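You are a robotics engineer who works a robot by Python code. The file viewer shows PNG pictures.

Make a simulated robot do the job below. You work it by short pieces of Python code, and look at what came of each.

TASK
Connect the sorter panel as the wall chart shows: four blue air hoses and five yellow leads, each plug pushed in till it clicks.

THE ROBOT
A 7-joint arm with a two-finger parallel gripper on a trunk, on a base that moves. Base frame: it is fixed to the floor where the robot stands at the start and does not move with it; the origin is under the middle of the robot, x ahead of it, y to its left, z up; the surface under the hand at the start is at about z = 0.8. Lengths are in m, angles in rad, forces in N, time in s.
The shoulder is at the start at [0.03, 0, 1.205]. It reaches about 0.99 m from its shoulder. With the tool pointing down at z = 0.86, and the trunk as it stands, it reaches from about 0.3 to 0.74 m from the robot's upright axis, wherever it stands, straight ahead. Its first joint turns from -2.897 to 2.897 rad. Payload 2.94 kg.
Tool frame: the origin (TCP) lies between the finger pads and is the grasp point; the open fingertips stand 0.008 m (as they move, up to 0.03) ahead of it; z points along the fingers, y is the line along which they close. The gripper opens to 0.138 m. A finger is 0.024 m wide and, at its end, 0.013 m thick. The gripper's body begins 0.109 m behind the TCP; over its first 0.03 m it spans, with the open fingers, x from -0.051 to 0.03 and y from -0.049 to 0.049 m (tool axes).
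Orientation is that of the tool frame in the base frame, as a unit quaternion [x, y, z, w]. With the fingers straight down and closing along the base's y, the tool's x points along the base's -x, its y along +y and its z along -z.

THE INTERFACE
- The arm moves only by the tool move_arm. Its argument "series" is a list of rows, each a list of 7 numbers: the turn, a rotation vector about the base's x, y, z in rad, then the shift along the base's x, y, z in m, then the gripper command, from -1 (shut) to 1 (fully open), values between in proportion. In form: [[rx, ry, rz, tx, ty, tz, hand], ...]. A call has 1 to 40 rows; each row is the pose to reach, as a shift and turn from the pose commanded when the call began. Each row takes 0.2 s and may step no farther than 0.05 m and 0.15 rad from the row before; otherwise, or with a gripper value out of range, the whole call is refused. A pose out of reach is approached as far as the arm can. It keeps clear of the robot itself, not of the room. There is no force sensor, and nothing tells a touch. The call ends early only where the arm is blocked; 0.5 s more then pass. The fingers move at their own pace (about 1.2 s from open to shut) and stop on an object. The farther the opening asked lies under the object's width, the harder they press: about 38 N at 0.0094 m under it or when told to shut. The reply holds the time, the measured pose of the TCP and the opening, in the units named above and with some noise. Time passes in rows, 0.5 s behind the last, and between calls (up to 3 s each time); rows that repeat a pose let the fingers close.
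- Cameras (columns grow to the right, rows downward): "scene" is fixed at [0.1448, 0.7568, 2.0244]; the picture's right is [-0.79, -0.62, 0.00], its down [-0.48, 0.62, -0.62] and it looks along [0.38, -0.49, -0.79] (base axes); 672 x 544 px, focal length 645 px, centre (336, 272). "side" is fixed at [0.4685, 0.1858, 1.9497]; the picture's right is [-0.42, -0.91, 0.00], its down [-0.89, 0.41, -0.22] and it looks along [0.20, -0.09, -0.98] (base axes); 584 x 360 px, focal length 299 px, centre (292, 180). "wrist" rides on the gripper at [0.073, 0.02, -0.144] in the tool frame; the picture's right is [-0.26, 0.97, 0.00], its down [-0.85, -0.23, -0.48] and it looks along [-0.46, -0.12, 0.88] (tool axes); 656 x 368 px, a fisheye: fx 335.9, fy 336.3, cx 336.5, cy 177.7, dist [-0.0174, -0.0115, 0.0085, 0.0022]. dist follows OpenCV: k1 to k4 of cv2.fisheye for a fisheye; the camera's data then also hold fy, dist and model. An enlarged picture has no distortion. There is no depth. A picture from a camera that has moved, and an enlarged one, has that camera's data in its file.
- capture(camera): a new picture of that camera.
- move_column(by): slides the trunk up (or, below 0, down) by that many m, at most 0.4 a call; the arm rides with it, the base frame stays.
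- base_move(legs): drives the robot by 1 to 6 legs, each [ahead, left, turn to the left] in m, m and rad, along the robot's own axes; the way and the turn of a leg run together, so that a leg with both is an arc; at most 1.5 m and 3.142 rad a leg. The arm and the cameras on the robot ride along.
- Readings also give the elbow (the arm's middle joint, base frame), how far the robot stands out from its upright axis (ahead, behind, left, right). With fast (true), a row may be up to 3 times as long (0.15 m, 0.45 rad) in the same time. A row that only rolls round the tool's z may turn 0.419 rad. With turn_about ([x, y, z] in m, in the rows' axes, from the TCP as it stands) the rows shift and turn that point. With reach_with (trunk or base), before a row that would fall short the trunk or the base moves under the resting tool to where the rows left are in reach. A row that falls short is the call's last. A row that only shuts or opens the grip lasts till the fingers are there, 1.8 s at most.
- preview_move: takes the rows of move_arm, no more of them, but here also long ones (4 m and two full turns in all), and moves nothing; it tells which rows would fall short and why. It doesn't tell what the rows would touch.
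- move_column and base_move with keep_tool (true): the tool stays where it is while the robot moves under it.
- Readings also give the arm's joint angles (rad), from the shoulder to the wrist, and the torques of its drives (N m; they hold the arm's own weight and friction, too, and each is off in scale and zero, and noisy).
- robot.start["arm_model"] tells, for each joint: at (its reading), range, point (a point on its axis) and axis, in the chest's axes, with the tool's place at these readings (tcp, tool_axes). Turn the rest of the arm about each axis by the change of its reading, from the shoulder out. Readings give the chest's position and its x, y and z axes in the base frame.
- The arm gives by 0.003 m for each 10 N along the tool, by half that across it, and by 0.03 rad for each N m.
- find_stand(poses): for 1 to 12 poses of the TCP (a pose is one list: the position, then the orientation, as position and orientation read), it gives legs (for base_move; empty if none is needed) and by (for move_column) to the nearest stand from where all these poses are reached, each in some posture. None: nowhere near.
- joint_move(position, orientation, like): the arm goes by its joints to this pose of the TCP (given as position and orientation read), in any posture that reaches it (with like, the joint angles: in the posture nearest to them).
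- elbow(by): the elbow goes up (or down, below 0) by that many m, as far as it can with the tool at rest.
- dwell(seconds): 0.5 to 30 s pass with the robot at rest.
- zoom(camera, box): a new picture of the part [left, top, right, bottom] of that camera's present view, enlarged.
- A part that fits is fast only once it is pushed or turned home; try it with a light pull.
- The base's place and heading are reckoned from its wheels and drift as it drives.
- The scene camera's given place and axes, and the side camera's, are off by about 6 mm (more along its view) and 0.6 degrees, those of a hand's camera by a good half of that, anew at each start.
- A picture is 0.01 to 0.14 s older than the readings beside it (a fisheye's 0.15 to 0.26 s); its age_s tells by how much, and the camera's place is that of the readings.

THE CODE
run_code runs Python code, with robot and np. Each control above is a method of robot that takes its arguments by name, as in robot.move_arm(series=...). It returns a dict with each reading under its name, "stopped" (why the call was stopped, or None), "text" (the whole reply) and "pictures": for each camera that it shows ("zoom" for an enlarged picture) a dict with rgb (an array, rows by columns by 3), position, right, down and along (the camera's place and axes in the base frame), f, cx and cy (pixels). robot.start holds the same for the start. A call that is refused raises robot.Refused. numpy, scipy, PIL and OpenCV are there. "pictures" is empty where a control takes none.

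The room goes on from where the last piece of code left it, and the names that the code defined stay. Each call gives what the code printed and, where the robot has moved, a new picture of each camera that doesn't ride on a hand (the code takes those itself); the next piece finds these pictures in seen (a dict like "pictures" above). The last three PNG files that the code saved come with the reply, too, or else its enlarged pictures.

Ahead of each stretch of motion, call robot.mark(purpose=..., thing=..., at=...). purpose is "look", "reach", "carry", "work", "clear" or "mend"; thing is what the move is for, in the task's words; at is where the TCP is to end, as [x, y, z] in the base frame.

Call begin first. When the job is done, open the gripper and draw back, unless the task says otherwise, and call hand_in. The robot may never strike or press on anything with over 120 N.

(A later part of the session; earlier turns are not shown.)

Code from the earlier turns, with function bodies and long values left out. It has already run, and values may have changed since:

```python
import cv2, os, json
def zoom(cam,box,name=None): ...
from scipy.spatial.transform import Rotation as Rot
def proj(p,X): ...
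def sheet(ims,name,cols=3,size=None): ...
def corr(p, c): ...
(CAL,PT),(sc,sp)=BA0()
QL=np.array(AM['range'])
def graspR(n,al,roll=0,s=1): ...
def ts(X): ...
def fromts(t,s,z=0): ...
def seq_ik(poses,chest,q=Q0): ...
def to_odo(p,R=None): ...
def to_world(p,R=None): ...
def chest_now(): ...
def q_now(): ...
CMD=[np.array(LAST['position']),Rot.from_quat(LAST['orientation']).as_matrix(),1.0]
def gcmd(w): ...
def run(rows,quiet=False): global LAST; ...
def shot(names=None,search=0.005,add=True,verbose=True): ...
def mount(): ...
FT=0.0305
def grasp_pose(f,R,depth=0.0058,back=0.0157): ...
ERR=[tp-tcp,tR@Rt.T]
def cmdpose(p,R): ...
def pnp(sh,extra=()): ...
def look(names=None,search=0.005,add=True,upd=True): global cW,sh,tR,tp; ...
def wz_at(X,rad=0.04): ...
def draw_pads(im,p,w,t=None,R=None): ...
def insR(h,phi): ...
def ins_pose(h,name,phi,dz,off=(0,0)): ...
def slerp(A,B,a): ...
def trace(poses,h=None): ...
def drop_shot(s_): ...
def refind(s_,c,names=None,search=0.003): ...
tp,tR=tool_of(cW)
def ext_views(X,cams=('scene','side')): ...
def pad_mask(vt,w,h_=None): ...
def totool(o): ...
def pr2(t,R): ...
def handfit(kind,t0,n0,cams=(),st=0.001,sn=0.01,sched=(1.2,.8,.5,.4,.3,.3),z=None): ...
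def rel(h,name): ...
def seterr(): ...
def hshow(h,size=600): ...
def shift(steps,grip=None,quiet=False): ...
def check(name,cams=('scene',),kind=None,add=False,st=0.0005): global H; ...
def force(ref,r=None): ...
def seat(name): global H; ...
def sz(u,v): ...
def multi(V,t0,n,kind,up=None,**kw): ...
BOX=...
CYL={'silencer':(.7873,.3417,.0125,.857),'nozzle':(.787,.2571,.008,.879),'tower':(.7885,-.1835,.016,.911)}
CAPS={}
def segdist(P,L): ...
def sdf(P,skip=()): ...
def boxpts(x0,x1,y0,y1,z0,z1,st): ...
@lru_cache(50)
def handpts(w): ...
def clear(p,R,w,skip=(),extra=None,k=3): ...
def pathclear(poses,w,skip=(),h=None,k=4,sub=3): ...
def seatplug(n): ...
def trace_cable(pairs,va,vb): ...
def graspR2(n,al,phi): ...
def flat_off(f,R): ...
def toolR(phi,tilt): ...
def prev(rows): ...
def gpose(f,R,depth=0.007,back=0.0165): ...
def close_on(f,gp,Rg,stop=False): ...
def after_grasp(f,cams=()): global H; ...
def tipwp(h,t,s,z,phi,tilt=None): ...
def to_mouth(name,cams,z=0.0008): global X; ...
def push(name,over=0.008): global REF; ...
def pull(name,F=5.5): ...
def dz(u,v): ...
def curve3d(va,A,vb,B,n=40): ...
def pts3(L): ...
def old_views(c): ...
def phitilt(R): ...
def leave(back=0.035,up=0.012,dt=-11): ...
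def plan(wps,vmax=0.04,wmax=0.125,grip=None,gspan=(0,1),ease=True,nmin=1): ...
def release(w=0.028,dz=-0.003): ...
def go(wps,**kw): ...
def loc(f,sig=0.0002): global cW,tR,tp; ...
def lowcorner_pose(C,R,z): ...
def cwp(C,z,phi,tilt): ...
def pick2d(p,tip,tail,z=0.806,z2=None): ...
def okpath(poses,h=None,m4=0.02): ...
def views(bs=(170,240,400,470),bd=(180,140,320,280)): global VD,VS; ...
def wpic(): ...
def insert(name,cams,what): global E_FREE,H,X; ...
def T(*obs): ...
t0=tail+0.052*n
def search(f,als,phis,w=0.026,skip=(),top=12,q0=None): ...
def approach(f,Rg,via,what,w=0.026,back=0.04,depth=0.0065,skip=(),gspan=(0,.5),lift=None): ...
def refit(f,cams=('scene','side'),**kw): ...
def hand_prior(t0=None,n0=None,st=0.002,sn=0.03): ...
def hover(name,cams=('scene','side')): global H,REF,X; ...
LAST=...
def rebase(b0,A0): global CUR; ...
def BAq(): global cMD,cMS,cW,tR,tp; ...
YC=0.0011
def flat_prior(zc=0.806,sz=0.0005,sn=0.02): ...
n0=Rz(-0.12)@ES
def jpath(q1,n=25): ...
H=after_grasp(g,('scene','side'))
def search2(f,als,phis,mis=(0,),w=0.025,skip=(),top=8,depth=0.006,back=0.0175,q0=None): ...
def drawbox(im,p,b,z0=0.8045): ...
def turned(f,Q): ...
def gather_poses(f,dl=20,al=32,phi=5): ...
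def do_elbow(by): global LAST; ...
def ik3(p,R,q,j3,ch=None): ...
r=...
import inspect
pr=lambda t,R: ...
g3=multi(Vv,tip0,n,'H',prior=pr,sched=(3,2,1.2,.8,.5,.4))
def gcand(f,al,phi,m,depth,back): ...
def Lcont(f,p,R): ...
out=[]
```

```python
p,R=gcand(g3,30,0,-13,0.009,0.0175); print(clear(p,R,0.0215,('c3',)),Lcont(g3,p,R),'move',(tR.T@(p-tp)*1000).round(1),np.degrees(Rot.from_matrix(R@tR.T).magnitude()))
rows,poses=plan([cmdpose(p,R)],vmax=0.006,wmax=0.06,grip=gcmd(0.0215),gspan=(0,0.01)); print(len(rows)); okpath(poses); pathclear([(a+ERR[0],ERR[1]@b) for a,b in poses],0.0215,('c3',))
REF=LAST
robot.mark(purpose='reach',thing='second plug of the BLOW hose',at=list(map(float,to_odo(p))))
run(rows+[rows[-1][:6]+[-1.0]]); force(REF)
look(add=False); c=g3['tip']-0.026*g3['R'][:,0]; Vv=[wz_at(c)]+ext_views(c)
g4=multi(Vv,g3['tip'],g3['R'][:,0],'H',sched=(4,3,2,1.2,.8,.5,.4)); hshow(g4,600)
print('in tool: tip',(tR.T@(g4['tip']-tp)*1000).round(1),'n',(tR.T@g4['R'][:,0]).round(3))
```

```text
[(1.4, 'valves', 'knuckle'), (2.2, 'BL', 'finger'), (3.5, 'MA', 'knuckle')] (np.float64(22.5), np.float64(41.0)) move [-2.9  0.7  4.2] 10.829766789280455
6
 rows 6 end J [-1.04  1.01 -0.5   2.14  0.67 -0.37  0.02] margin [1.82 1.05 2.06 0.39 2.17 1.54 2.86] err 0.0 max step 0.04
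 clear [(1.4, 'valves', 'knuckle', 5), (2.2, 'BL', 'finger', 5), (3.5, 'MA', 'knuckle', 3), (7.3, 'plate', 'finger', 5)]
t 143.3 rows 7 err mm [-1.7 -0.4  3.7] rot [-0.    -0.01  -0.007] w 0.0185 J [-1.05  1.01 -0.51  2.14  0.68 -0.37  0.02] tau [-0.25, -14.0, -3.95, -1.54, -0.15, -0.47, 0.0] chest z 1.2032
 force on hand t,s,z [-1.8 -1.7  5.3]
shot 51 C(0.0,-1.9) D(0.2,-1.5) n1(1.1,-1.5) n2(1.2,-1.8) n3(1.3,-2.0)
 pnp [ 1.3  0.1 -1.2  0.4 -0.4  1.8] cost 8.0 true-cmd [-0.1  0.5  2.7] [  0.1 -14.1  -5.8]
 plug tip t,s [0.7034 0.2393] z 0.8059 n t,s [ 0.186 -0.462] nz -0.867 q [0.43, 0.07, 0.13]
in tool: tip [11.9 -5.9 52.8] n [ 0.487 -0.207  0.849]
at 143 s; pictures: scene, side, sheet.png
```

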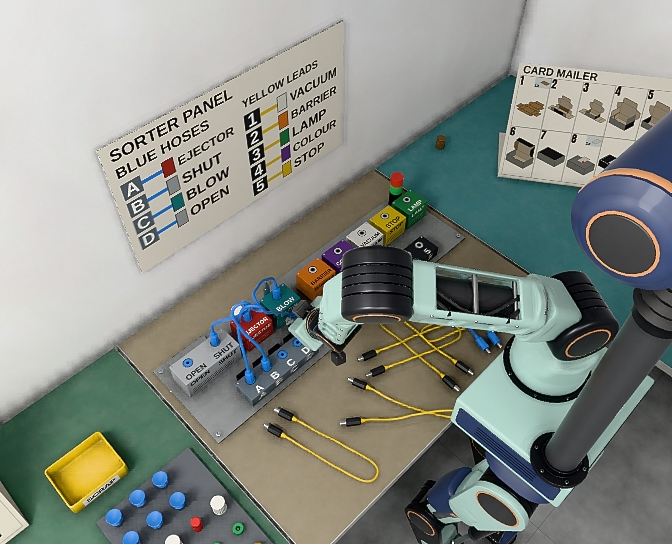

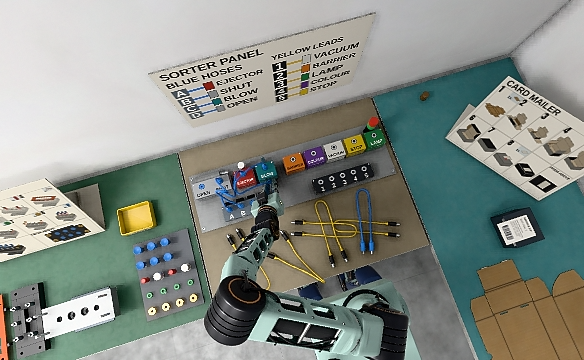

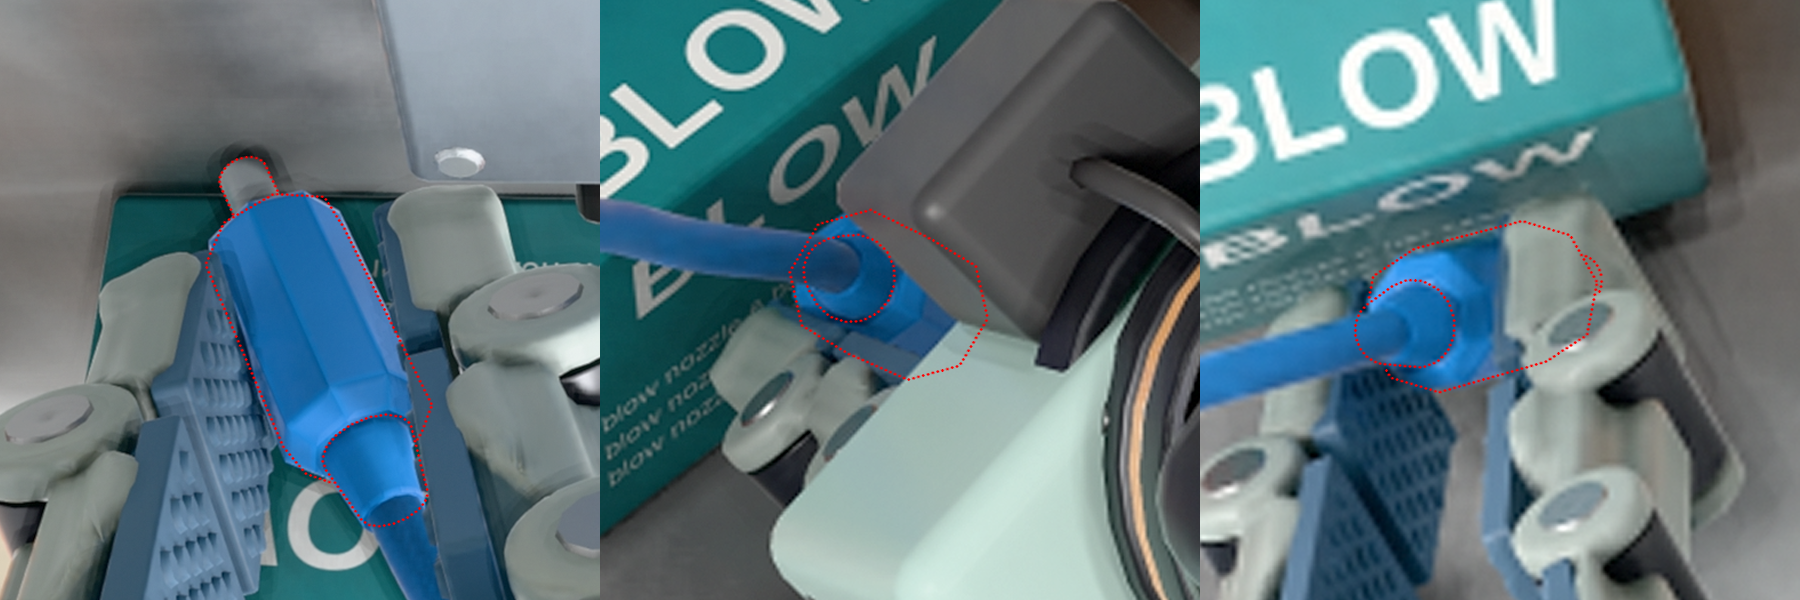

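```python
Hs=dict(tip=tR.T@(g4['tip']-tp),R=tR.T@g4['R'],kind='H')
pc,Rc=to_world(CMD[0],CMD[1])
wps=[(pc+fromts(-0.002,0.0,0.022),Rc),(pc+fromts(-0.022,0.010,0.052),Rc)]
rows,poses=plan(wps,vmax=0.025); okpath(poses,Hs); pathclear(poses,0.0185,('c3','plate'),Hs)
robot.mark(purpose='carry',thing='second plug of the BLOW hose to socket C',at=list(map(float,to_odo(wps[-1][0]))))
run(rows); look(); 
c=tp+tR@(Hs['tip']-0.026*Hs['R'][:,0]); Vv=[wz_at(c)]+ext_views(c)
g5=multi(Vv,tp+tR@Hs['tip'],tR@Hs['R'][:,0],'H',sched=(4,3,2,1.2,.8,.5,.4)); hshow(g5,600)
print('in tool: tip',(tR.T@(g5['tip']-tp)*1000).round(1),'n',(tR.T@g5['R'][:,0]).round(3))
```

```text
rows 5 end J [-1.2   0.89 -0.62  2.23  0.75 -0.27 -0.04] margin [1.66 1.07 1.94 0.34 2.11 1.66 2.96] err 0.0 max step 0.06
 tip [(702, 239, 812), (687, 246, 847), (681, 249, 855)]
 clear [(1.7, 'BL', 'plug', 0), (4.8, 'valves', 'knuckle', 0), (5.3, 'MA', 'knuckle', 0), (7.2, 'table', 'plug', 0)]
t 144.7 rows 5 err mm [1.  0.4 2.2] rot [ 0.005 -0.006 -0.003] w 0.017 J [-1.19  0.88 -0.62  2.23  0.75 -0.28 -0.04] tau [-0.1, -14.2, -5.97, -0.98, 0.14, -1.07, -0.03] chest z 1.2043
shot 52 OPEN(1.1,-0.6) BARRIER(1.5,-2.3) COLOUR(1.6,-2.8) VACUUM(1.6,-3.5) C(0.7,-1.1) D(0.8,-1.3) n1(0.7,-2.5) n2(0.7,-2.9) n3(0.8,-3.1) n4(0.8,-3.5) n5(0.8,-3.8)
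 pnp [ 1.2 -0.6 -0.2 -0.3  0.6  0.4] cost 6.9 true-cmd [1.4 2.1 1. ] [ 4.4 -6.8 -2.4]
 plug tip t,s [0.6844 0.2553] z 0.8526 n t,s [ 0.2   -0.319] nz -0.927 q [0.31, 0.12, 0.24]
in tool: tip [11.5 -1.2 55.8] n [ 0.477 -0.058  0.877]
at 145 s; pictures: scene, side, sheet.png
```

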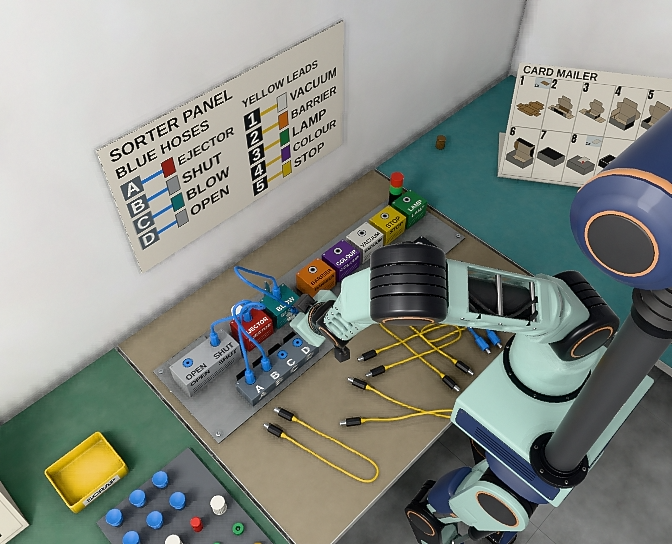

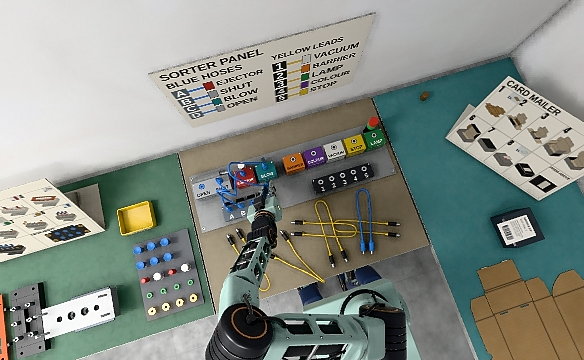

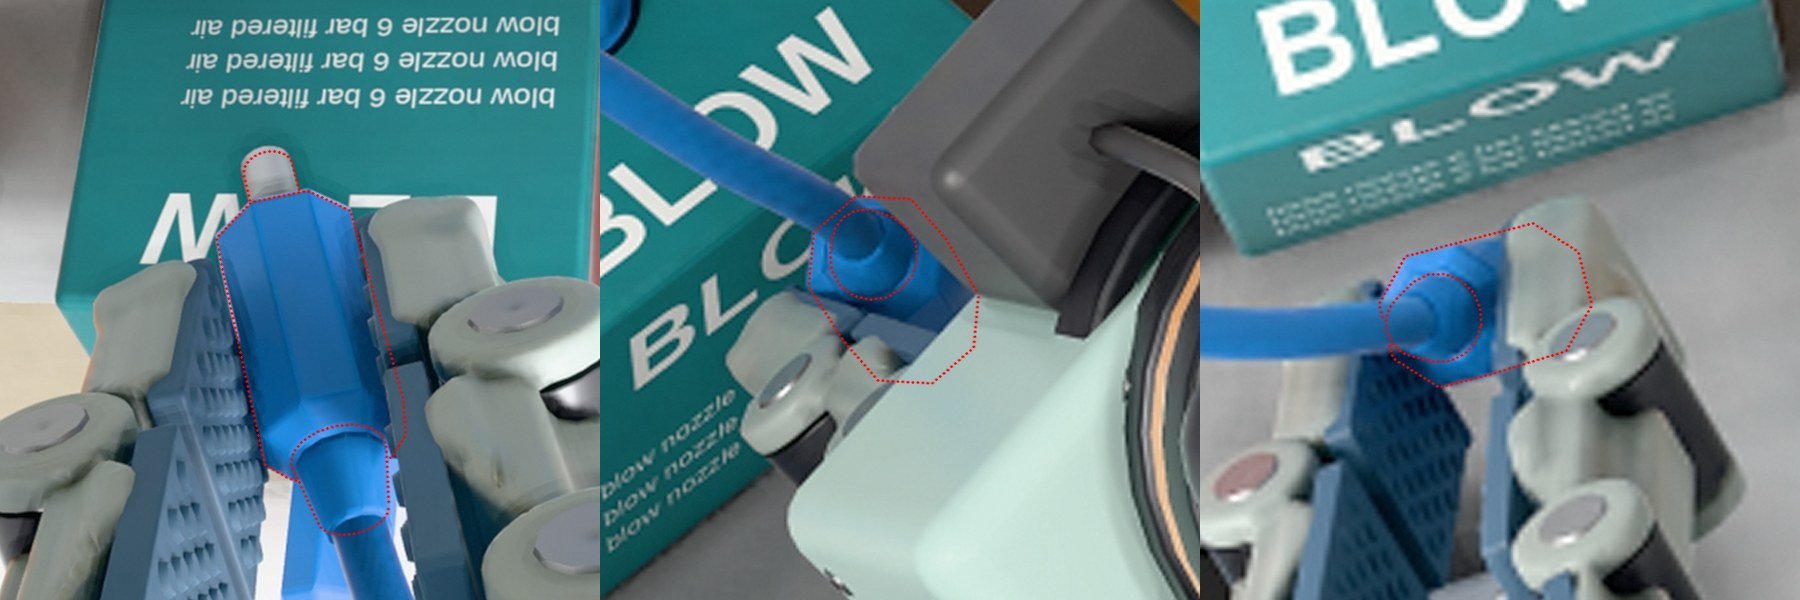

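```python
r=robot.capture(camera='wrist'); print(r['width'])
look(add=False)
t0=tR.T@(g5['tip']-tp); n0=tR.T@g5['R'][:,0]; n0[1]=0; t0[1]=YC
LAST['width']=r['width']
H=handfit('H',t0,n0,cams=('scene','side'),st=0.002,sn=0.02,sched=(2.5,2,1.2,.8,.5,.4,.3)); hshow(H,600)
for phi in range(-70,31,10):
    p,R=ins_pose(H,'C',phi,-0.013); q,e=seq_ik([ins_pose(H,'C',phi,0.01),(p,R)],chest_now(),q_now())[-1]
    print(phi,q.round(2),round(e,4),clear(p,R,0.026,('c3',),k=4))
```

```text
Traceback (most recent call last):
  File "code109", line 1, in <module>
    r=robot.capture(camera='wrist'); print(r['width'])
                                           ~^^^^^^^^^
KeyError: 'width'
at 145 s; pictures: none, as the robot has not moved
```

```python
look(add=False)
t0=tR.T@(g5['tip']-tp); n0=tR.T@g5['R'][:,0]; n0[1]=0; t0[1]=YC
H=handfit('H',t0,n0,cams=('scene','side'),st=0.002,sn=0.02,sched=(2.5,2,1.2,.8,.5,.4,.3)); hshow(H,600)
for phi in range(-70,31,10):
    p,R=ins_pose(H,'C',phi,-0.013); q,e=seq_ik([ins_pose(H,'C',phi,0.01),(p,R)],chest_now(),q_now())[-1]
    print(phi,q.round(2),round(e,4),clear(p,R,0.026,('c3',),k=4))
```

```text
shot 53 OPEN(1.1,-0.6) BARRIER(1.5,-2.3) COLOUR(1.6,-2.8) VACUUM(1.6,-3.5) C(0.7,-1.1) D(0.8,-1.3) n1(0.7,-2.5) n2(0.7,-2.9) n3(0.8,-3.1) n4(0.8,-3.5) n5(0.8,-3.8)
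 pnp [ 1.2 -0.6 -0.2 -0.3  0.6  0.4] cost 7.0 true-cmd [1.4 2.1 1. ] [ 4.4 -6.8 -2.4]
 hand: tip [11.65 -1.14 55.57] alpha 28.8 ny -0.059 q [0.27, 0.09, 0.15] front gap 8.8 low depth 8.6
-70 [ 0.33  0.9   0.64  2.09 -0.79  0.05 -0.25] 0.0 [(8.3, 'MA', 'finger'), (12.7, 'valves', 'finger'), (22.8, 'PB', 'finger'), (23.9, 'c2', 'finger')]
-60 [ 0.09  0.79  0.4   2.16 -0.77 -0.15  0.02] 0.0 [(8.3, 'MA', 'finger'), (13.6, 'valves', 'finger'), (18.8, 'PB', 'finger'), (20.4, 'c2', 'finger')]
-50 [-0.11  0.75  0.23  2.21 -0.51 -0.25  0.04] 0.0 [(8.3, 'MA', 'finger'), (14.7, 'PB', 'finger'), (15.6, 'valves', 'finger'), (16.8, 'c2', 'finger')]
-40 [-0.25  0.73  0.15  2.24 -0.21 -0.31 -0.01] 0.0 [(8.3, 'MA', 'finger'), (11.2, 'PB', 'finger'), (13.4, 'c2', 'finger'), (18.1, 'valves', 'finger')]
-30 [-0.39  0.72  0.08  2.26  0.05 -0.34 -0.01] 0.0 [(8.3, 'MA', 'finger'), (8.9, 'PB', 'finger'), (10.7, 'c2', 'finger'), (20.4, 'valves', 'finger')]
-20 [-0.5   0.72  0.04  2.25  0.35 -0.35 -0.05] 0.0 [(8.3, 'MA', 'finger'), (8.4, 'PB', 'finger'), (8.4, 'c2', 'finger'), (22.5, 'valves', 'finger')]
-10 [-0.65  0.72 -0.05  2.23  0.61 -0.32 -0.05] 0.0 [(4.6, 'c2', 'knuckle'), (8.3, 'MA', 'finger'), (9.1, 'PB', 'finger'), (24.4, 'valves', 'finger')]
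0 [-0.72  0.74 -0.06  2.18  1.01 -0.32 -0.22] 0.0 [(0.5, 'c2', 'knuckle'), (8.3, 'MA', 'finger'), (8.8, 'PB', 'finger'), (26.0, 'c1', 'box')]
10 [-1.06  0.81 -0.4   2.12  1.37 -0.14 -0.26] 0.0 [(-2.7, 'c2', 'knuckle'), (6.6, 'PB', 'knuckle'), (8.3, 'MA', 'finger'), (23.0, 'c1', 'box')]
20 [-1.37  0.97 -0.74  2.05  0.75  0.16  0.69] 0.0 [(-6.3, 'c2', 'knuckle'), (2.0, 'PB', 'knuckle'), (8.3, 'MA', 'finger'), (19.6, 'c1', 'box')]
30 [-1.38  1.01 -0.76  1.96  0.44  0.29  1.17] 0.0 [(-11.0, 'c2', 'knuckle'), (-1.7, 'PB', 'knuckle'), (8.3, 'MA', 'finger'), (15.5, 'c1', 'box')]
at 145 s; pictures: sheet.png
```

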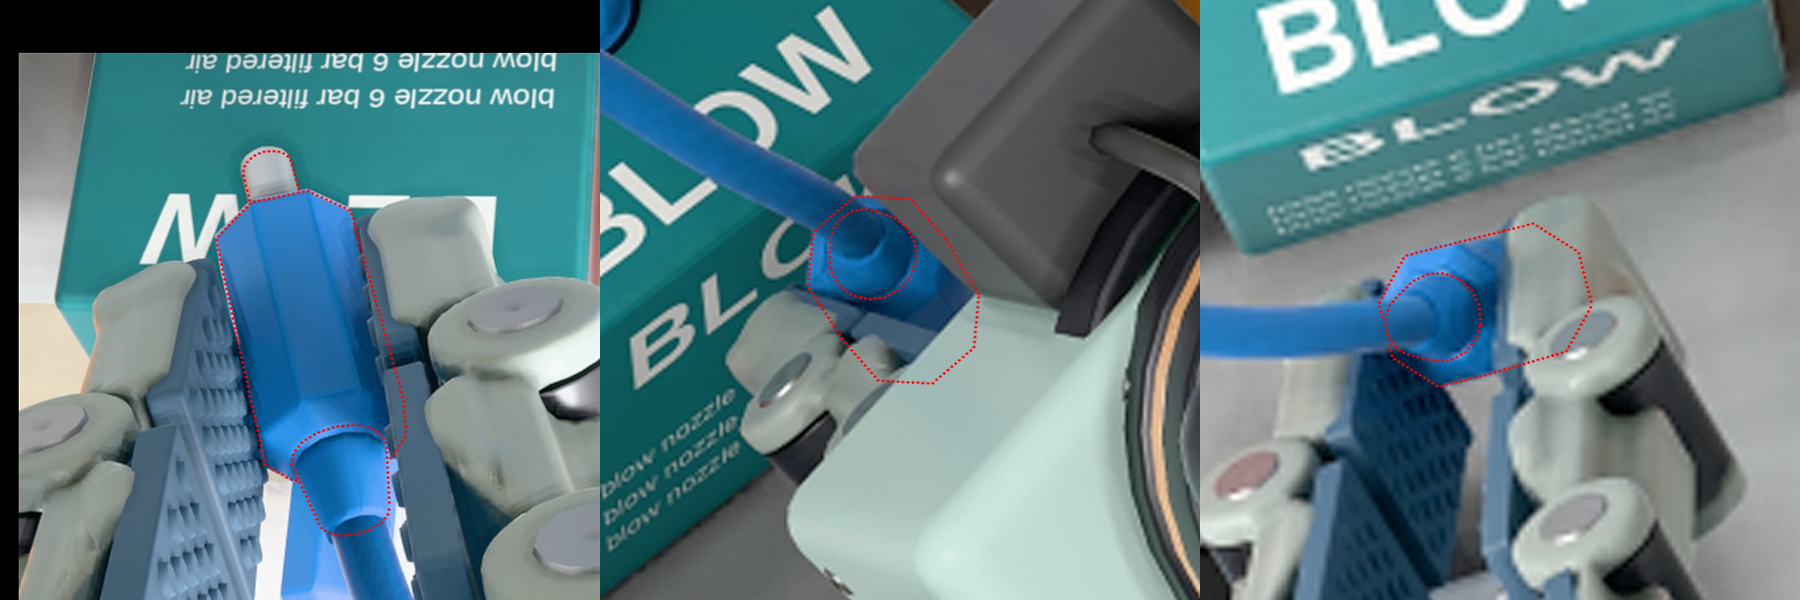

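```python
tC,sC=ts(PT['C']); zC=PT['C'][2]
Re=insR(H,-35); Rm=slerp(tR,Re,0.6)
wps=[cmdpose(fromts(0.648,0.305,0.856)-Rm@H['tip'],Rm),cmdpose(*ins_pose(H,'C',-35,0.008))]
rows,poses=plan(wps,vmax=0.025); ok=okpath(poses,H); pathclear(poses,0.017,('c3',),H)
if ok:
    robot.mark(purpose='carry',thing='second plug of the BLOW hose to socket C',at=list(map(float,to_odo(wps[-1][0]))))
    run(rows); hover('C')
```

```text
rows 8 end J [-0.34  0.66  0.09  2.27 -0.16 -0.27  0.08] margin [1.73 1.22 2.   0.24 2.19 1.66 2.92] err 0.0 max step 0.18
 tip [(678, 260, 852), (658, 288, 854), (643, 320, 848), (638, 337, 842)]
 clear [(7.4, 'MA', 'plug', 7), (12.0, 'c2', 'finger', 7), (17.7, 'PB', 'finger', 7), (21.0, 'valves', 'plug', 7)]
t 146.6 rows 8 err mm [-0.1  0.6  3.1] rot [ 0.007 -0.002 -0.002] w 0.017 J [-0.33  0.65  0.1   2.27 -0.17 -0.27  0.09] tau [0.81, -14.12, -0.15, -2.86, -0.12, -0.71, 0.01] chest z 1.2043
shot 54 OPEN(1.3,2.4) BARRIER(-3.0,2.6) COLOUR(-3.9,4.9) C(0.3,0.6) D(0.2,0.5)
 pnp [ 1.6 -1.1 -0.1 -4.1 -8.3 -6.6] cost 29.6 true-cmd [0.4 1.1 2.1] [-4.4 -5.3 -3.3]
 hand: tip [12.4  -1.12 55.2 ] alpha 30.7 ny -0.062 q [0.42, 0.05, 0.07] front gap 8.5 low depth 8.4
 tip-socket t,s [-1.58 -2.01] z 8.98 axis [-0.028 -0.028]
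at 147 s; pictures: scene, side, w.png, sheet.png
```

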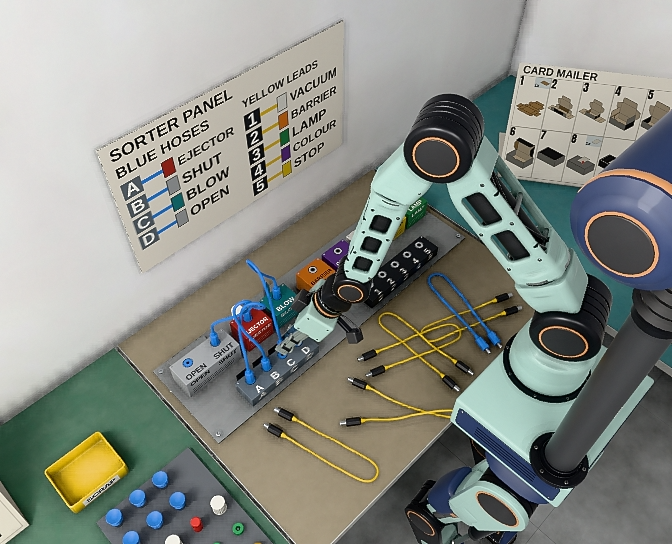

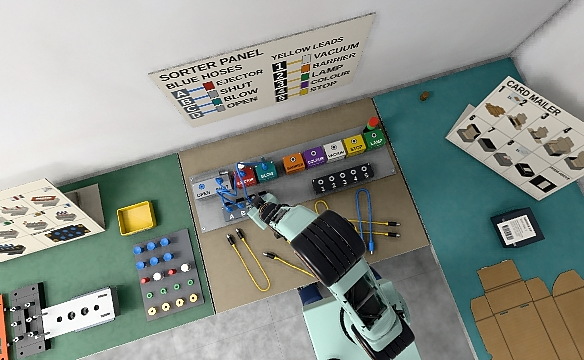

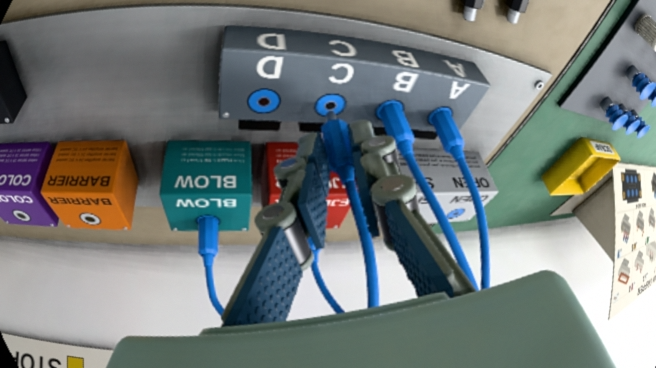

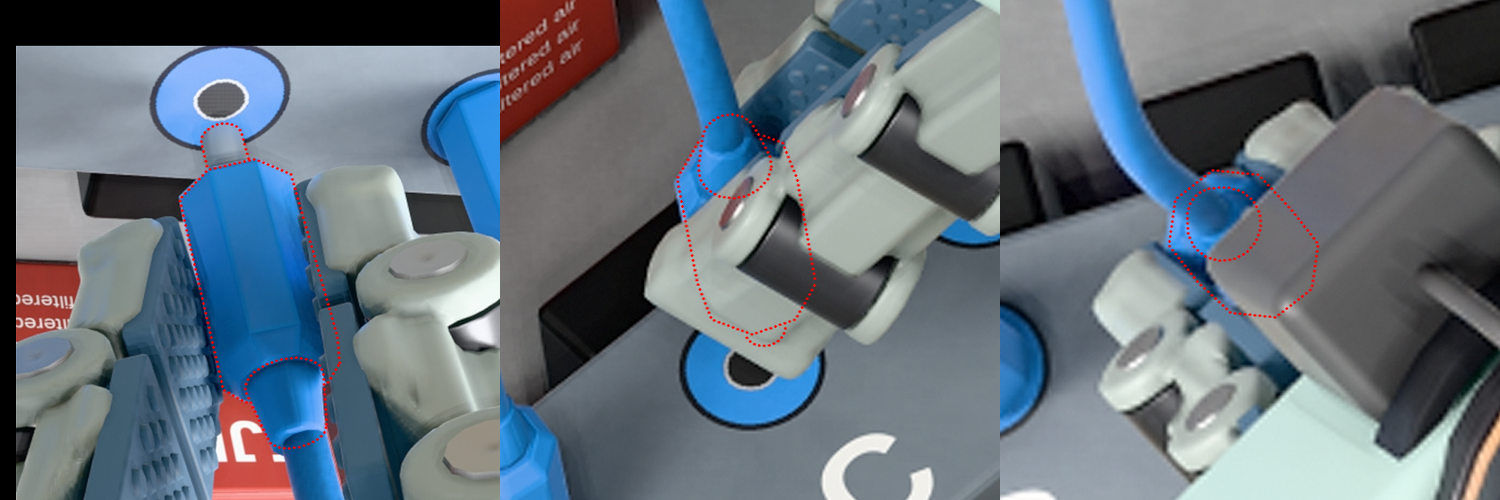

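```python
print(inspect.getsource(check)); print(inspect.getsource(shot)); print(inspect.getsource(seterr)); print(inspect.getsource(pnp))
look(names=['C','D','BARRIER','COLOUR'],add=False)
H=handfit('H',H['tip'],H['R'][:,0],cams=('scene','side'),sched=(2,1.2,.8,.5,.4,.3)); X=rel(H,'C'); hshow(H,660)
```

```text
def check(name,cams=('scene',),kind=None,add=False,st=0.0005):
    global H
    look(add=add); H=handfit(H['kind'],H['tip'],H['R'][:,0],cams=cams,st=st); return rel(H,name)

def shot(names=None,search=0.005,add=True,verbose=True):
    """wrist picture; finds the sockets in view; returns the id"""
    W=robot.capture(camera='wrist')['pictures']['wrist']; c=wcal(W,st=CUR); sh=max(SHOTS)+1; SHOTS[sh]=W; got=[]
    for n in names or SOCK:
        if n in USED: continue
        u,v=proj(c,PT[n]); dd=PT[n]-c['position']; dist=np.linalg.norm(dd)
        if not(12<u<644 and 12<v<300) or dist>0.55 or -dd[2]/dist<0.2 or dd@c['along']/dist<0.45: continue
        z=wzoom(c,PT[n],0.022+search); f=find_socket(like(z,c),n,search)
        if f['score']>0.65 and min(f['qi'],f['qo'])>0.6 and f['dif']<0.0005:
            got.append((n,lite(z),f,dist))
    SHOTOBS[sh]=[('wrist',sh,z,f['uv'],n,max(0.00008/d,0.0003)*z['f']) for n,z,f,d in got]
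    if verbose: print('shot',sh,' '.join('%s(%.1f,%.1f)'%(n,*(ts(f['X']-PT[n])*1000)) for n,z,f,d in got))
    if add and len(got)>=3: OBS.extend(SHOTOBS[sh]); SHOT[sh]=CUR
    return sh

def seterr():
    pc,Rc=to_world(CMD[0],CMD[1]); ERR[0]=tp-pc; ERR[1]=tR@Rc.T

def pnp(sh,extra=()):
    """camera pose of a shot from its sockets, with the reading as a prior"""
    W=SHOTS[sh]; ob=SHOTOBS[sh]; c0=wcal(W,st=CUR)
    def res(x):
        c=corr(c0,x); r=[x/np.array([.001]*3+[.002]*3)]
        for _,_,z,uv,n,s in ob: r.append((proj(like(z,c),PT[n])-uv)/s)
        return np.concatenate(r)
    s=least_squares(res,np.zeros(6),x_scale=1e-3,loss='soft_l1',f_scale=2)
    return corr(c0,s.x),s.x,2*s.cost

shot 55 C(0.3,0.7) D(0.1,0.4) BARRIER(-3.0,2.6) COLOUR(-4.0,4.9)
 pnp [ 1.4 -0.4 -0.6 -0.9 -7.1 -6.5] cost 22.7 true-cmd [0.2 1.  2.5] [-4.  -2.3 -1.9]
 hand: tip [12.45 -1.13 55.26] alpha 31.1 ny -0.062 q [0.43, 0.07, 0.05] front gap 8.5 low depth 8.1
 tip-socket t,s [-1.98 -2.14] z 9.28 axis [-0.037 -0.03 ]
at 147 s; pictures: sheet.png
```

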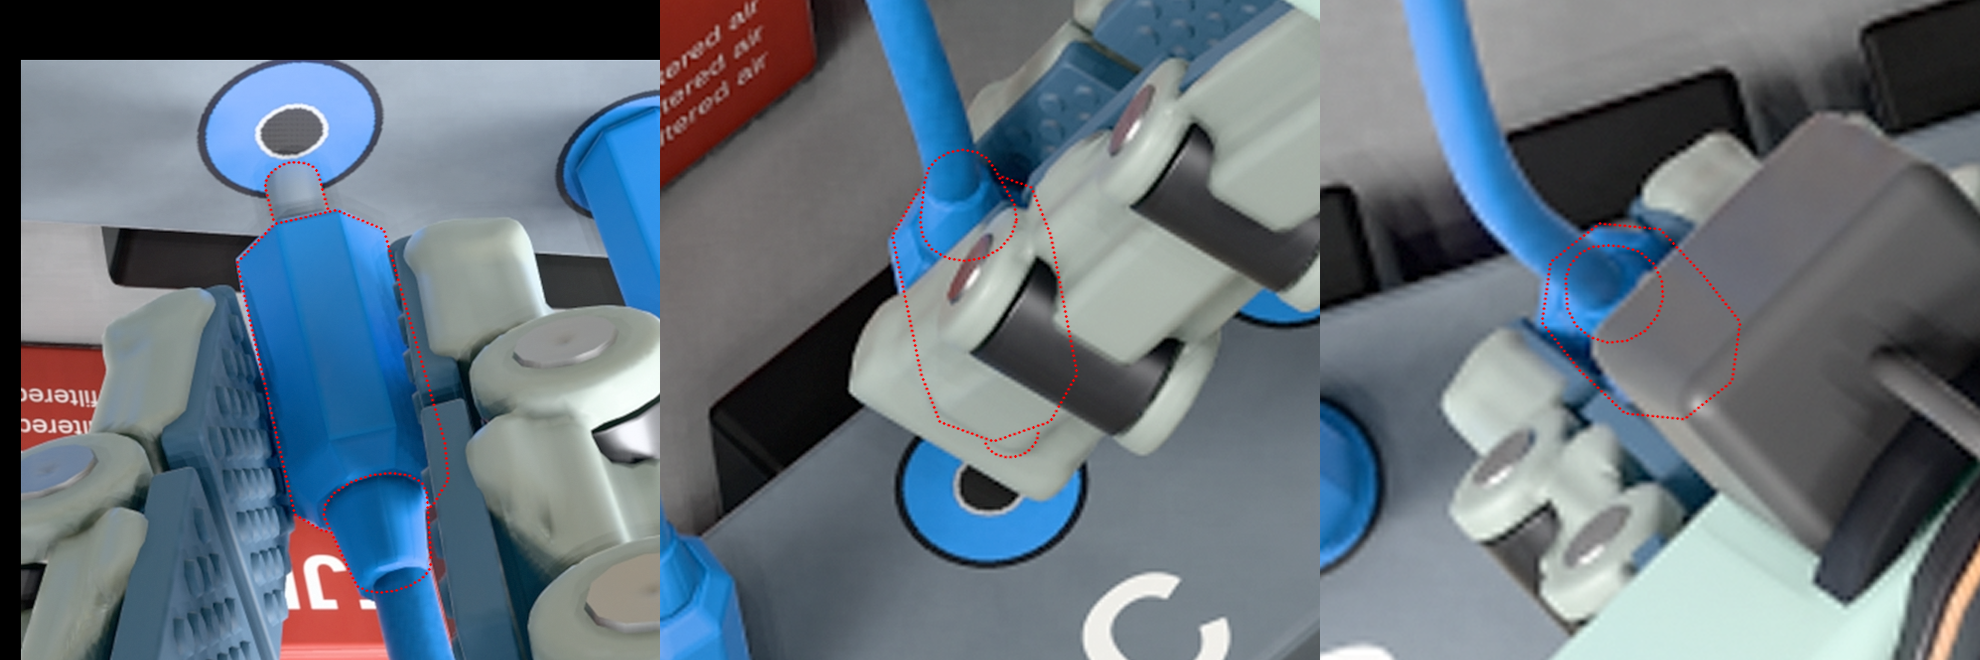

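```python
done=insert('C',('scene','side'),'blue hose')
```

```text
t 147.3 rows 2 err mm [1.  0.4 1.8] rot [ 0.003 -0.001  0.003] w 0.017 J [-0.34  0.69  0.09  2.29 -0.16 -0.37  0.08] tau [1.09, -14.86, -0.93, -1.91, 0.1, -0.8, -0.12] chest z 1.2043
shot 56 BARRIER(-3.4,1.5) COLOUR(-3.2,3.0) C(-0.9,-2.4) D(-0.8,-1.4)
 pnp [ 1.7  1.1 -2.6 -0.8  1.5  1. ] cost 11.1 true-cmd [0.8 1.5 2.8] [ 0.7 -1.2 -0.2]
 hand: tip [12.61 -1.1  55.1 ] alpha 31.5 ny -0.062 q [0.43, 0.05, 0.06] front gap 8.3 low depth 8.1
 tip-socket t,s [0.28 0.8 ] z 1.22 axis [-0.007  0.001]
t 148.9 rows 7 err mm [ 1.   0.1 11.3] rot [ 0.008 -0.02  -0.004] w 0.017 J [-0.35  0.74  0.07  2.29 -0.16 -0.44  0.07] tau [0.87, -6.08, -1.08, 0.7, 0.17, 1.19, -0.12] chest z 1.2051
 force on hand t,s,z [-3.  -2.5 19.2]
shot 57 OPEN(3.9,1.2) BARRIER(1.3,-3.0) COLOUR(0.6,-3.2) D(0.7,-1.6)
 pnp [ 1.3 -0.2  1.2  2.8  0.8 -2.1] cost 6.3 true-cmd [ 1.   1.6 10.1] [  4.5 -16.3  -1. ]
 tip-socket t,s [0.97 0.43] z -13.64 axis [0.007 0.007]
t 149.6 rows 2 err mm [0.7 0.7 1.7] rot [ 0.001 -0.007 -0.003] w 0.017 J [-0.35  0.73  0.07  2.28 -0.15 -0.41  0.07] tau [0.45, -16.3, 0.69, -1.42, -0.24, -0.78, 0.05] chest z 1.2048
 force on hand t,s,z [ 3.5 -0.7 -4.6]
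shot 58 OPEN(-3.9,-4.7) BARRIER(-3.0,-0.0) COLOUR(-2.9,0.7) D(-1.3,-1.4)
 pnp [ 1.1  0.5  0.  -2.7  1.3 -0.3] cost 4.2 true-cmd [ 1.5  1.9 -0.6] [-0.5 -7.6 -2.6]
 tip-socket t,s [0.96 0.43] z -13.5 axis [-0.001  0.001]
SEATED
at 150 s; pictures: scene, side, sheet.png
```

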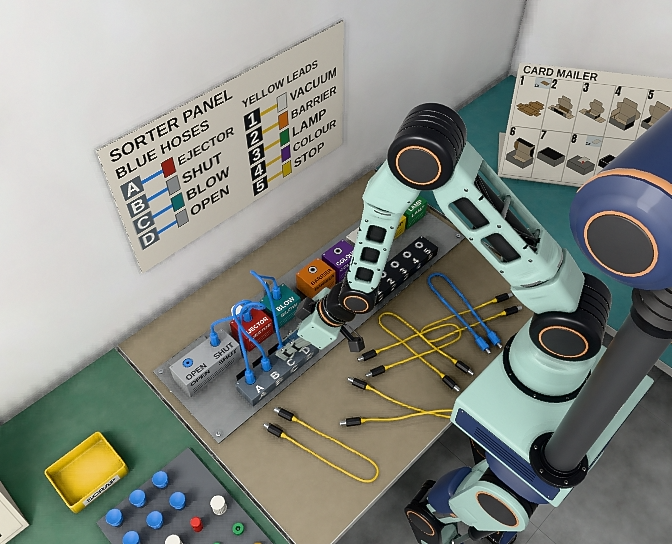

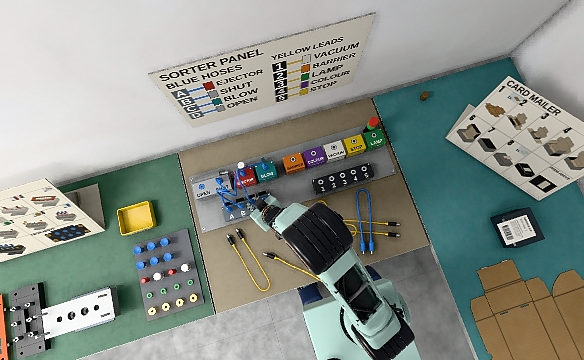

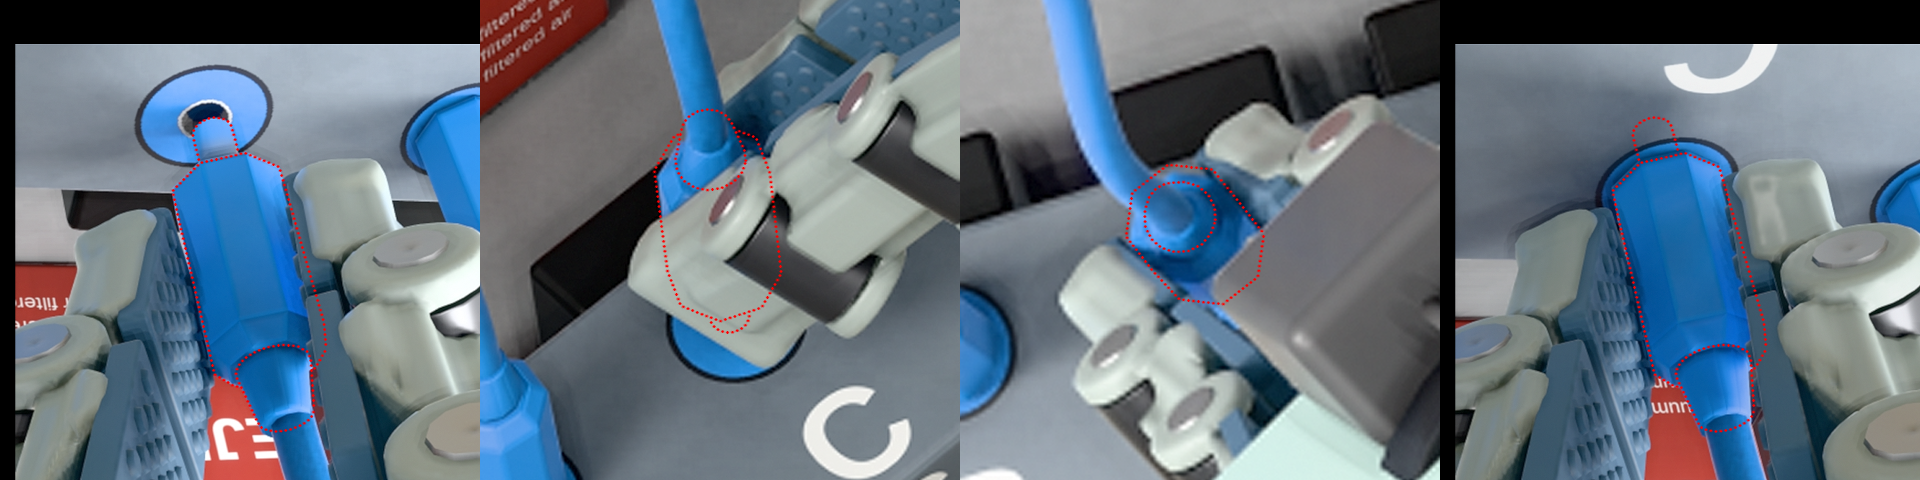

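```python
seatplug('C')
for nm in ('H4a','H4b'): print(nm,ts(PT[nm]).round(4),PT[nm][2])
VS=corr(zoom('scene',(400,250,540,390)),CAL['scene']); VD=corr(zoom('side',(320,180,420,280)),CAL['side']); sheet([VS,cv2.resize(VD['rgb'],(882,544))],'views',cols=2)
print(VS['rgb'].shape,VD['rgb'].shape)
for nm in ('H4a','H4b'): print(nm,proj(VS,PT[nm]),proj(VD,PT[nm]))
```

```text
H4a [0.3379 0.0019] 0.8076004051765364
H4b [ 0.3288 -0.0283] 0.8074843833061448
(544, 672, 3) (360, 584, 3)
H4a [410.927  399.3714] [267.6106 265.8062]
H4b [455.8969 377.3217] [298.1867 265.4497]
at 150 s; pictures: views.png
```

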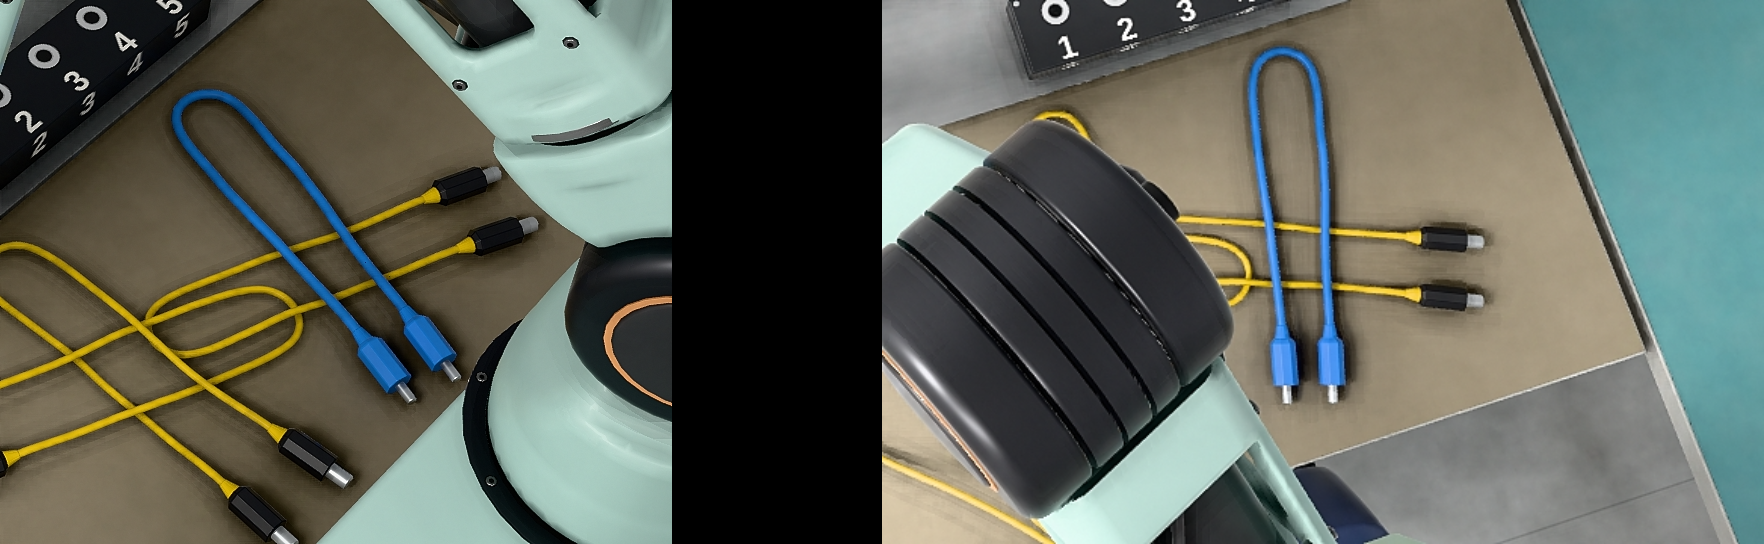

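```python
t0,n0=pick2d(VD,dz(1333,402),dz(1328,325))
c=t0-0.026*n0; f4=multi(ext_views(c),t0,n0,'H',prior=flat_prior(),sched=(3,2,1.2,.8,.5,.4)); hshow(f4,500)
for al in (30,35,40,44):
    Rg=graspR(f4['R'][:,0],np.radians(al)); gp=gpose(f4,Rg,0.006,0.0172)
    pc,Rc=to_world(CMD[0],CMD[1]); l=leave()
    rows,poses=plan([l,(fromts(0.53,0.20,0.93),toolR(-60,10)),(gp-0.06*Rg[:,2],Rg),(gp,Rg)]); print(al,np.round(phitilt(Rg)[:2])); okpath(poses)
print(QL.round(2))
print({k:v for k,v in LAST.items() if k not in('pictures','text')})
```

```text
length 51.6
 plug tip t,s [ 0.3274 -0.029 ] z 0.8052 n t,s [-0.955  0.291] nz -0.046 q [0.56, 0.36]
30 [ 17. -57.]
 rows 25 end J [ 0.57  1.18  0.07  1.75 -0.25  1.22  0.02] margin [2.29 0.88 1.99 0.16 2.32 0.69 2.67] err 0.0 max step 0.15
35 [ 17. -52.]
 rows 24 end J [ 0.58  1.12  0.08  1.84 -0.26  1.11  0.03] margin [2.28 0.94 1.99 0.16 2.32 0.79 2.67] err 0.0 max step 0.15
40 [ 17. -47.]
 rows 24 end J [ 0.6   1.05  0.08  1.92 -0.27  1.01  0.03] margin [2.27 1.01 1.99 0.16 2.32 0.89 2.67] err 0.0 max step 0.15
44 [ 17. -43.]
 rows 24 end J [ 0.61  1.    0.08  1.99 -0.28  0.92  0.04] margin [2.26 1.06 1.99 0.16 2.32 0.97 2.67] err 0.0 max step 0.15
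[[-2.86  2.86]
 [-1.47  2.06]
 [-2.57  2.57]
 [ 0.03  2.57]
 [-2.86  2.86]
 [-2.01  2.01]
 [-3.    3.  ]]
{'stopped': None, 't': 149.6, 'position': [0.6627, 0.2456, 0.8773], 'orientation': [-0.171, 0.947, 0.081, 0.26], 'width': 0.017, 'joint angles': [-0.349, 0.726, 0.072, 2.285, -0.15, -0.412, 0.07], 'joint torques': [0.45, -16.3, 0.69, -1.42, -0.24, -0.78, 0.05], 'elbow': [0.462, 0.1381, 1.4524], "joints allow a turn about the tool's z of": [5.061, -5.061], 'trunk travel left (down, up)': [-0.426, 0.028], 'robot x, y, heading': [0.177, 0.0797, -0.117], 'stands out': [0.494, 0.283, 0.283, 0.283], 'chest position': [0.1777, 0.0819, 1.2048], 'chest axes': [[0.9931, -0.117, -0.0006], [0.117, 0.9931, -0.0001], [0.0006, 0.0001, 1.0]]}
at 150 s; pictures: sheet.png
```

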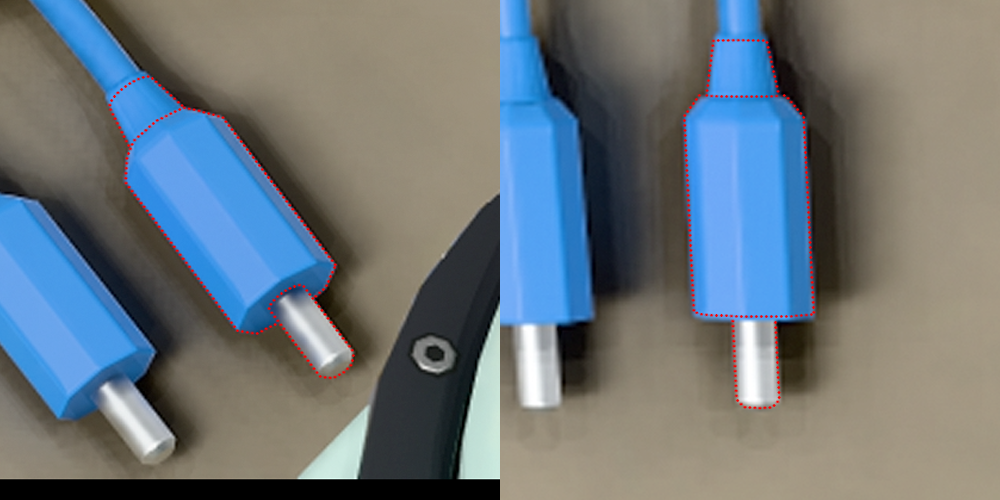

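```python
Rg=graspR(f4['R'][:,0],np.radians(42)); gp=gpose(f4,Rg,0.0055,0.0172)
l=leave(back=0.04,up=0.02,dt=-6)
via=[l,(fromts(0.50,0.14,0.925),toolR(-10,-5))]
rows,poses=plan(via+[(gp-0.04*Rg[:,2],Rg)]); okpath(poses+[(gp,Rg)]); pathclear(poses,0.026,('c3','PC'))
prev(rows+plan(via+[(gp,Rg)])[0][-1:])
print('flat',flat_off(f4,Rg))
```

```text
rows 17 end J [ 0.48  1.03 -0.05  1.96 -0.14  0.94 -0.09] margin [2.38 1.03 2.38 0.18 2.66 0.96 2.86] err 0.0 max step 0.14
 clear [(10.3, 'MA', 'finger', 0), (16.3, 'PB', 'finger', 0), (16.7, 'c2', 'finger', 0), (23.8, 'valves', 'finger', 0)]
 preview: every row is in reach
flat -0.9392416399184103
at 150 s; pictures: scene, side
```

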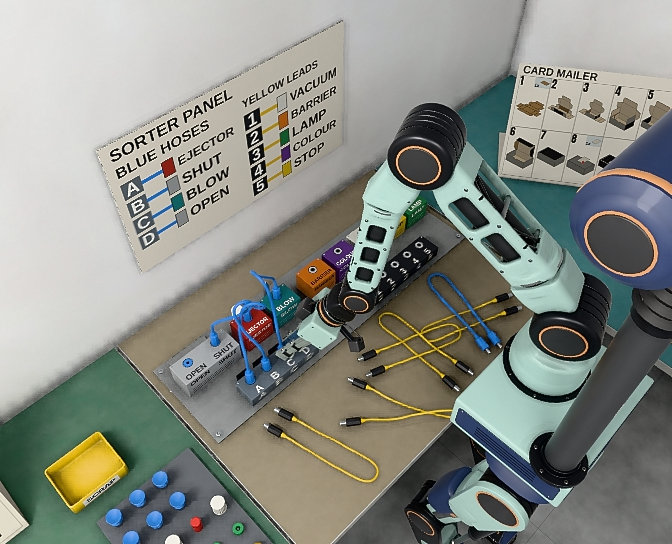

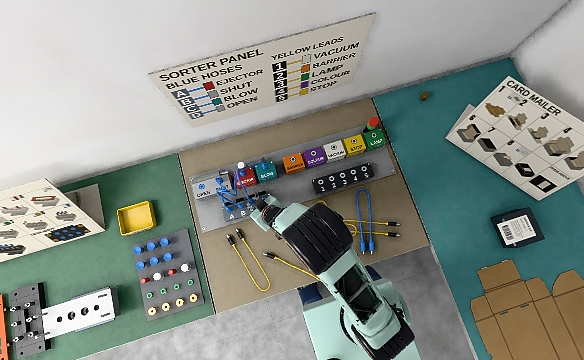

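```python
release(0.028,dz=0.0)
l=leave(back=0.04,up=0.02,dt=-6); via=[l,(fromts(0.50,0.14,0.925),toolR(-10,-5))]
rows,ok=approach(f4,Rg,via,'right plug of the last blue hose',w=0.021,back=0.035,depth=0.0055,skip=('c3','PC'),gspan=(0.45,0.55))
if ok:
    run(rows); look(add=False); wpic(); g=loc(f4); hshow(g,600)
```

```text
at grasp [(3.4, 'table', 'finger'), (90.1, 'MB', 'box'), (103.1, 'plate', 'box')] flat -1
 clear [(10.5, 'MA', 'finger', 0), (17.8, 'PB', 'finger', 0), (18.1, 'c2', 'finger', 0), (24.6, 'valves', 'finger', 0)]
 rows 17 end J [ 0.48  1.02 -0.05  1.96 -0.14  0.94 -0.09] margin [2.38 1.03 2.38 0.18 2.66 0.97 2.86] err 0.0 max step 0.14
t 153.7 rows 16 err mm [ 0.6 -0.5  1.8] rot [-0.    -0.004 -0.005] w 0.0214 J [ 0.46  0.97 -0.06  1.92 -0.1   1.03 -0.11] tau [0.58, -16.67, -2.01, -0.4, -0.23, 1.29, 0.04] chest z 1.2044
shot 59 
 pnp [0. 0. 0. 0. 0. 0.] cost 0.0 true-cmd [1.8 1.3 1.8] [-1.8 -3.9 -4.7]
 seen minus known [ 1.4 -1.8  1.6] [0.58]
at 154 s; pictures: scene, side, w.png, sheet.png
```

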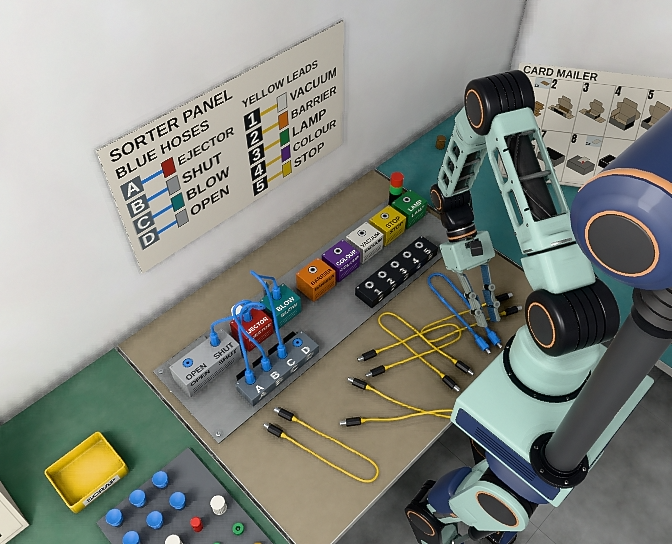

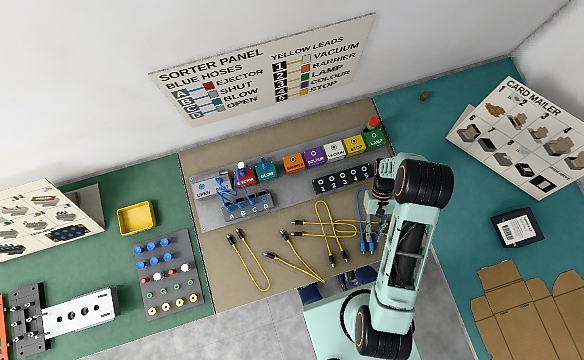

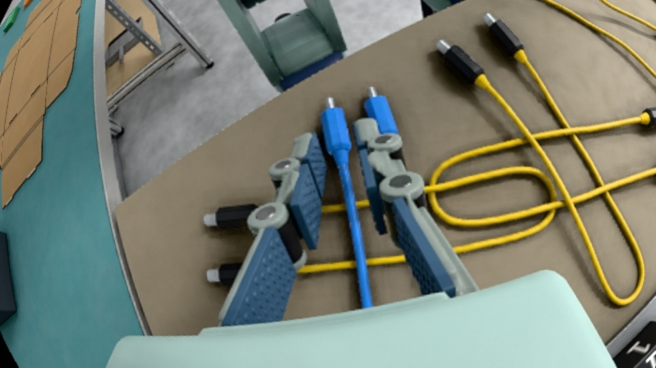

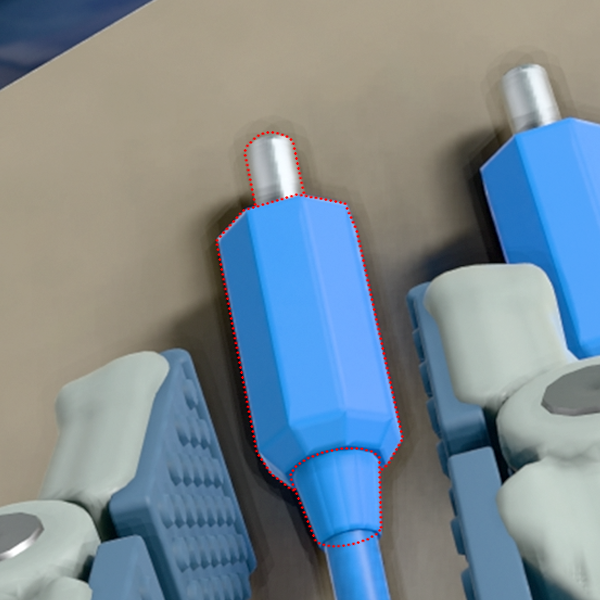

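```python
a=zoom('wrist',(400,90,640,260)); b=corr(zoom('scene',(370,300,490,400)),CAL['scene']); c_=corr(zoom('side',(295,200,375,260)),CAL['side'])
sheet([cv2.resize(a['rgb'],(980,int(980*a['rgb'].shape[0]/a['rgb'].shape[1]))),cv2.resize(b['rgb'],(980,793))],'cross',cols=2)
views((190,250,330,400),(200,140,290,230))
```

```text
at 154 s; pictures: cross.png, views.png
```

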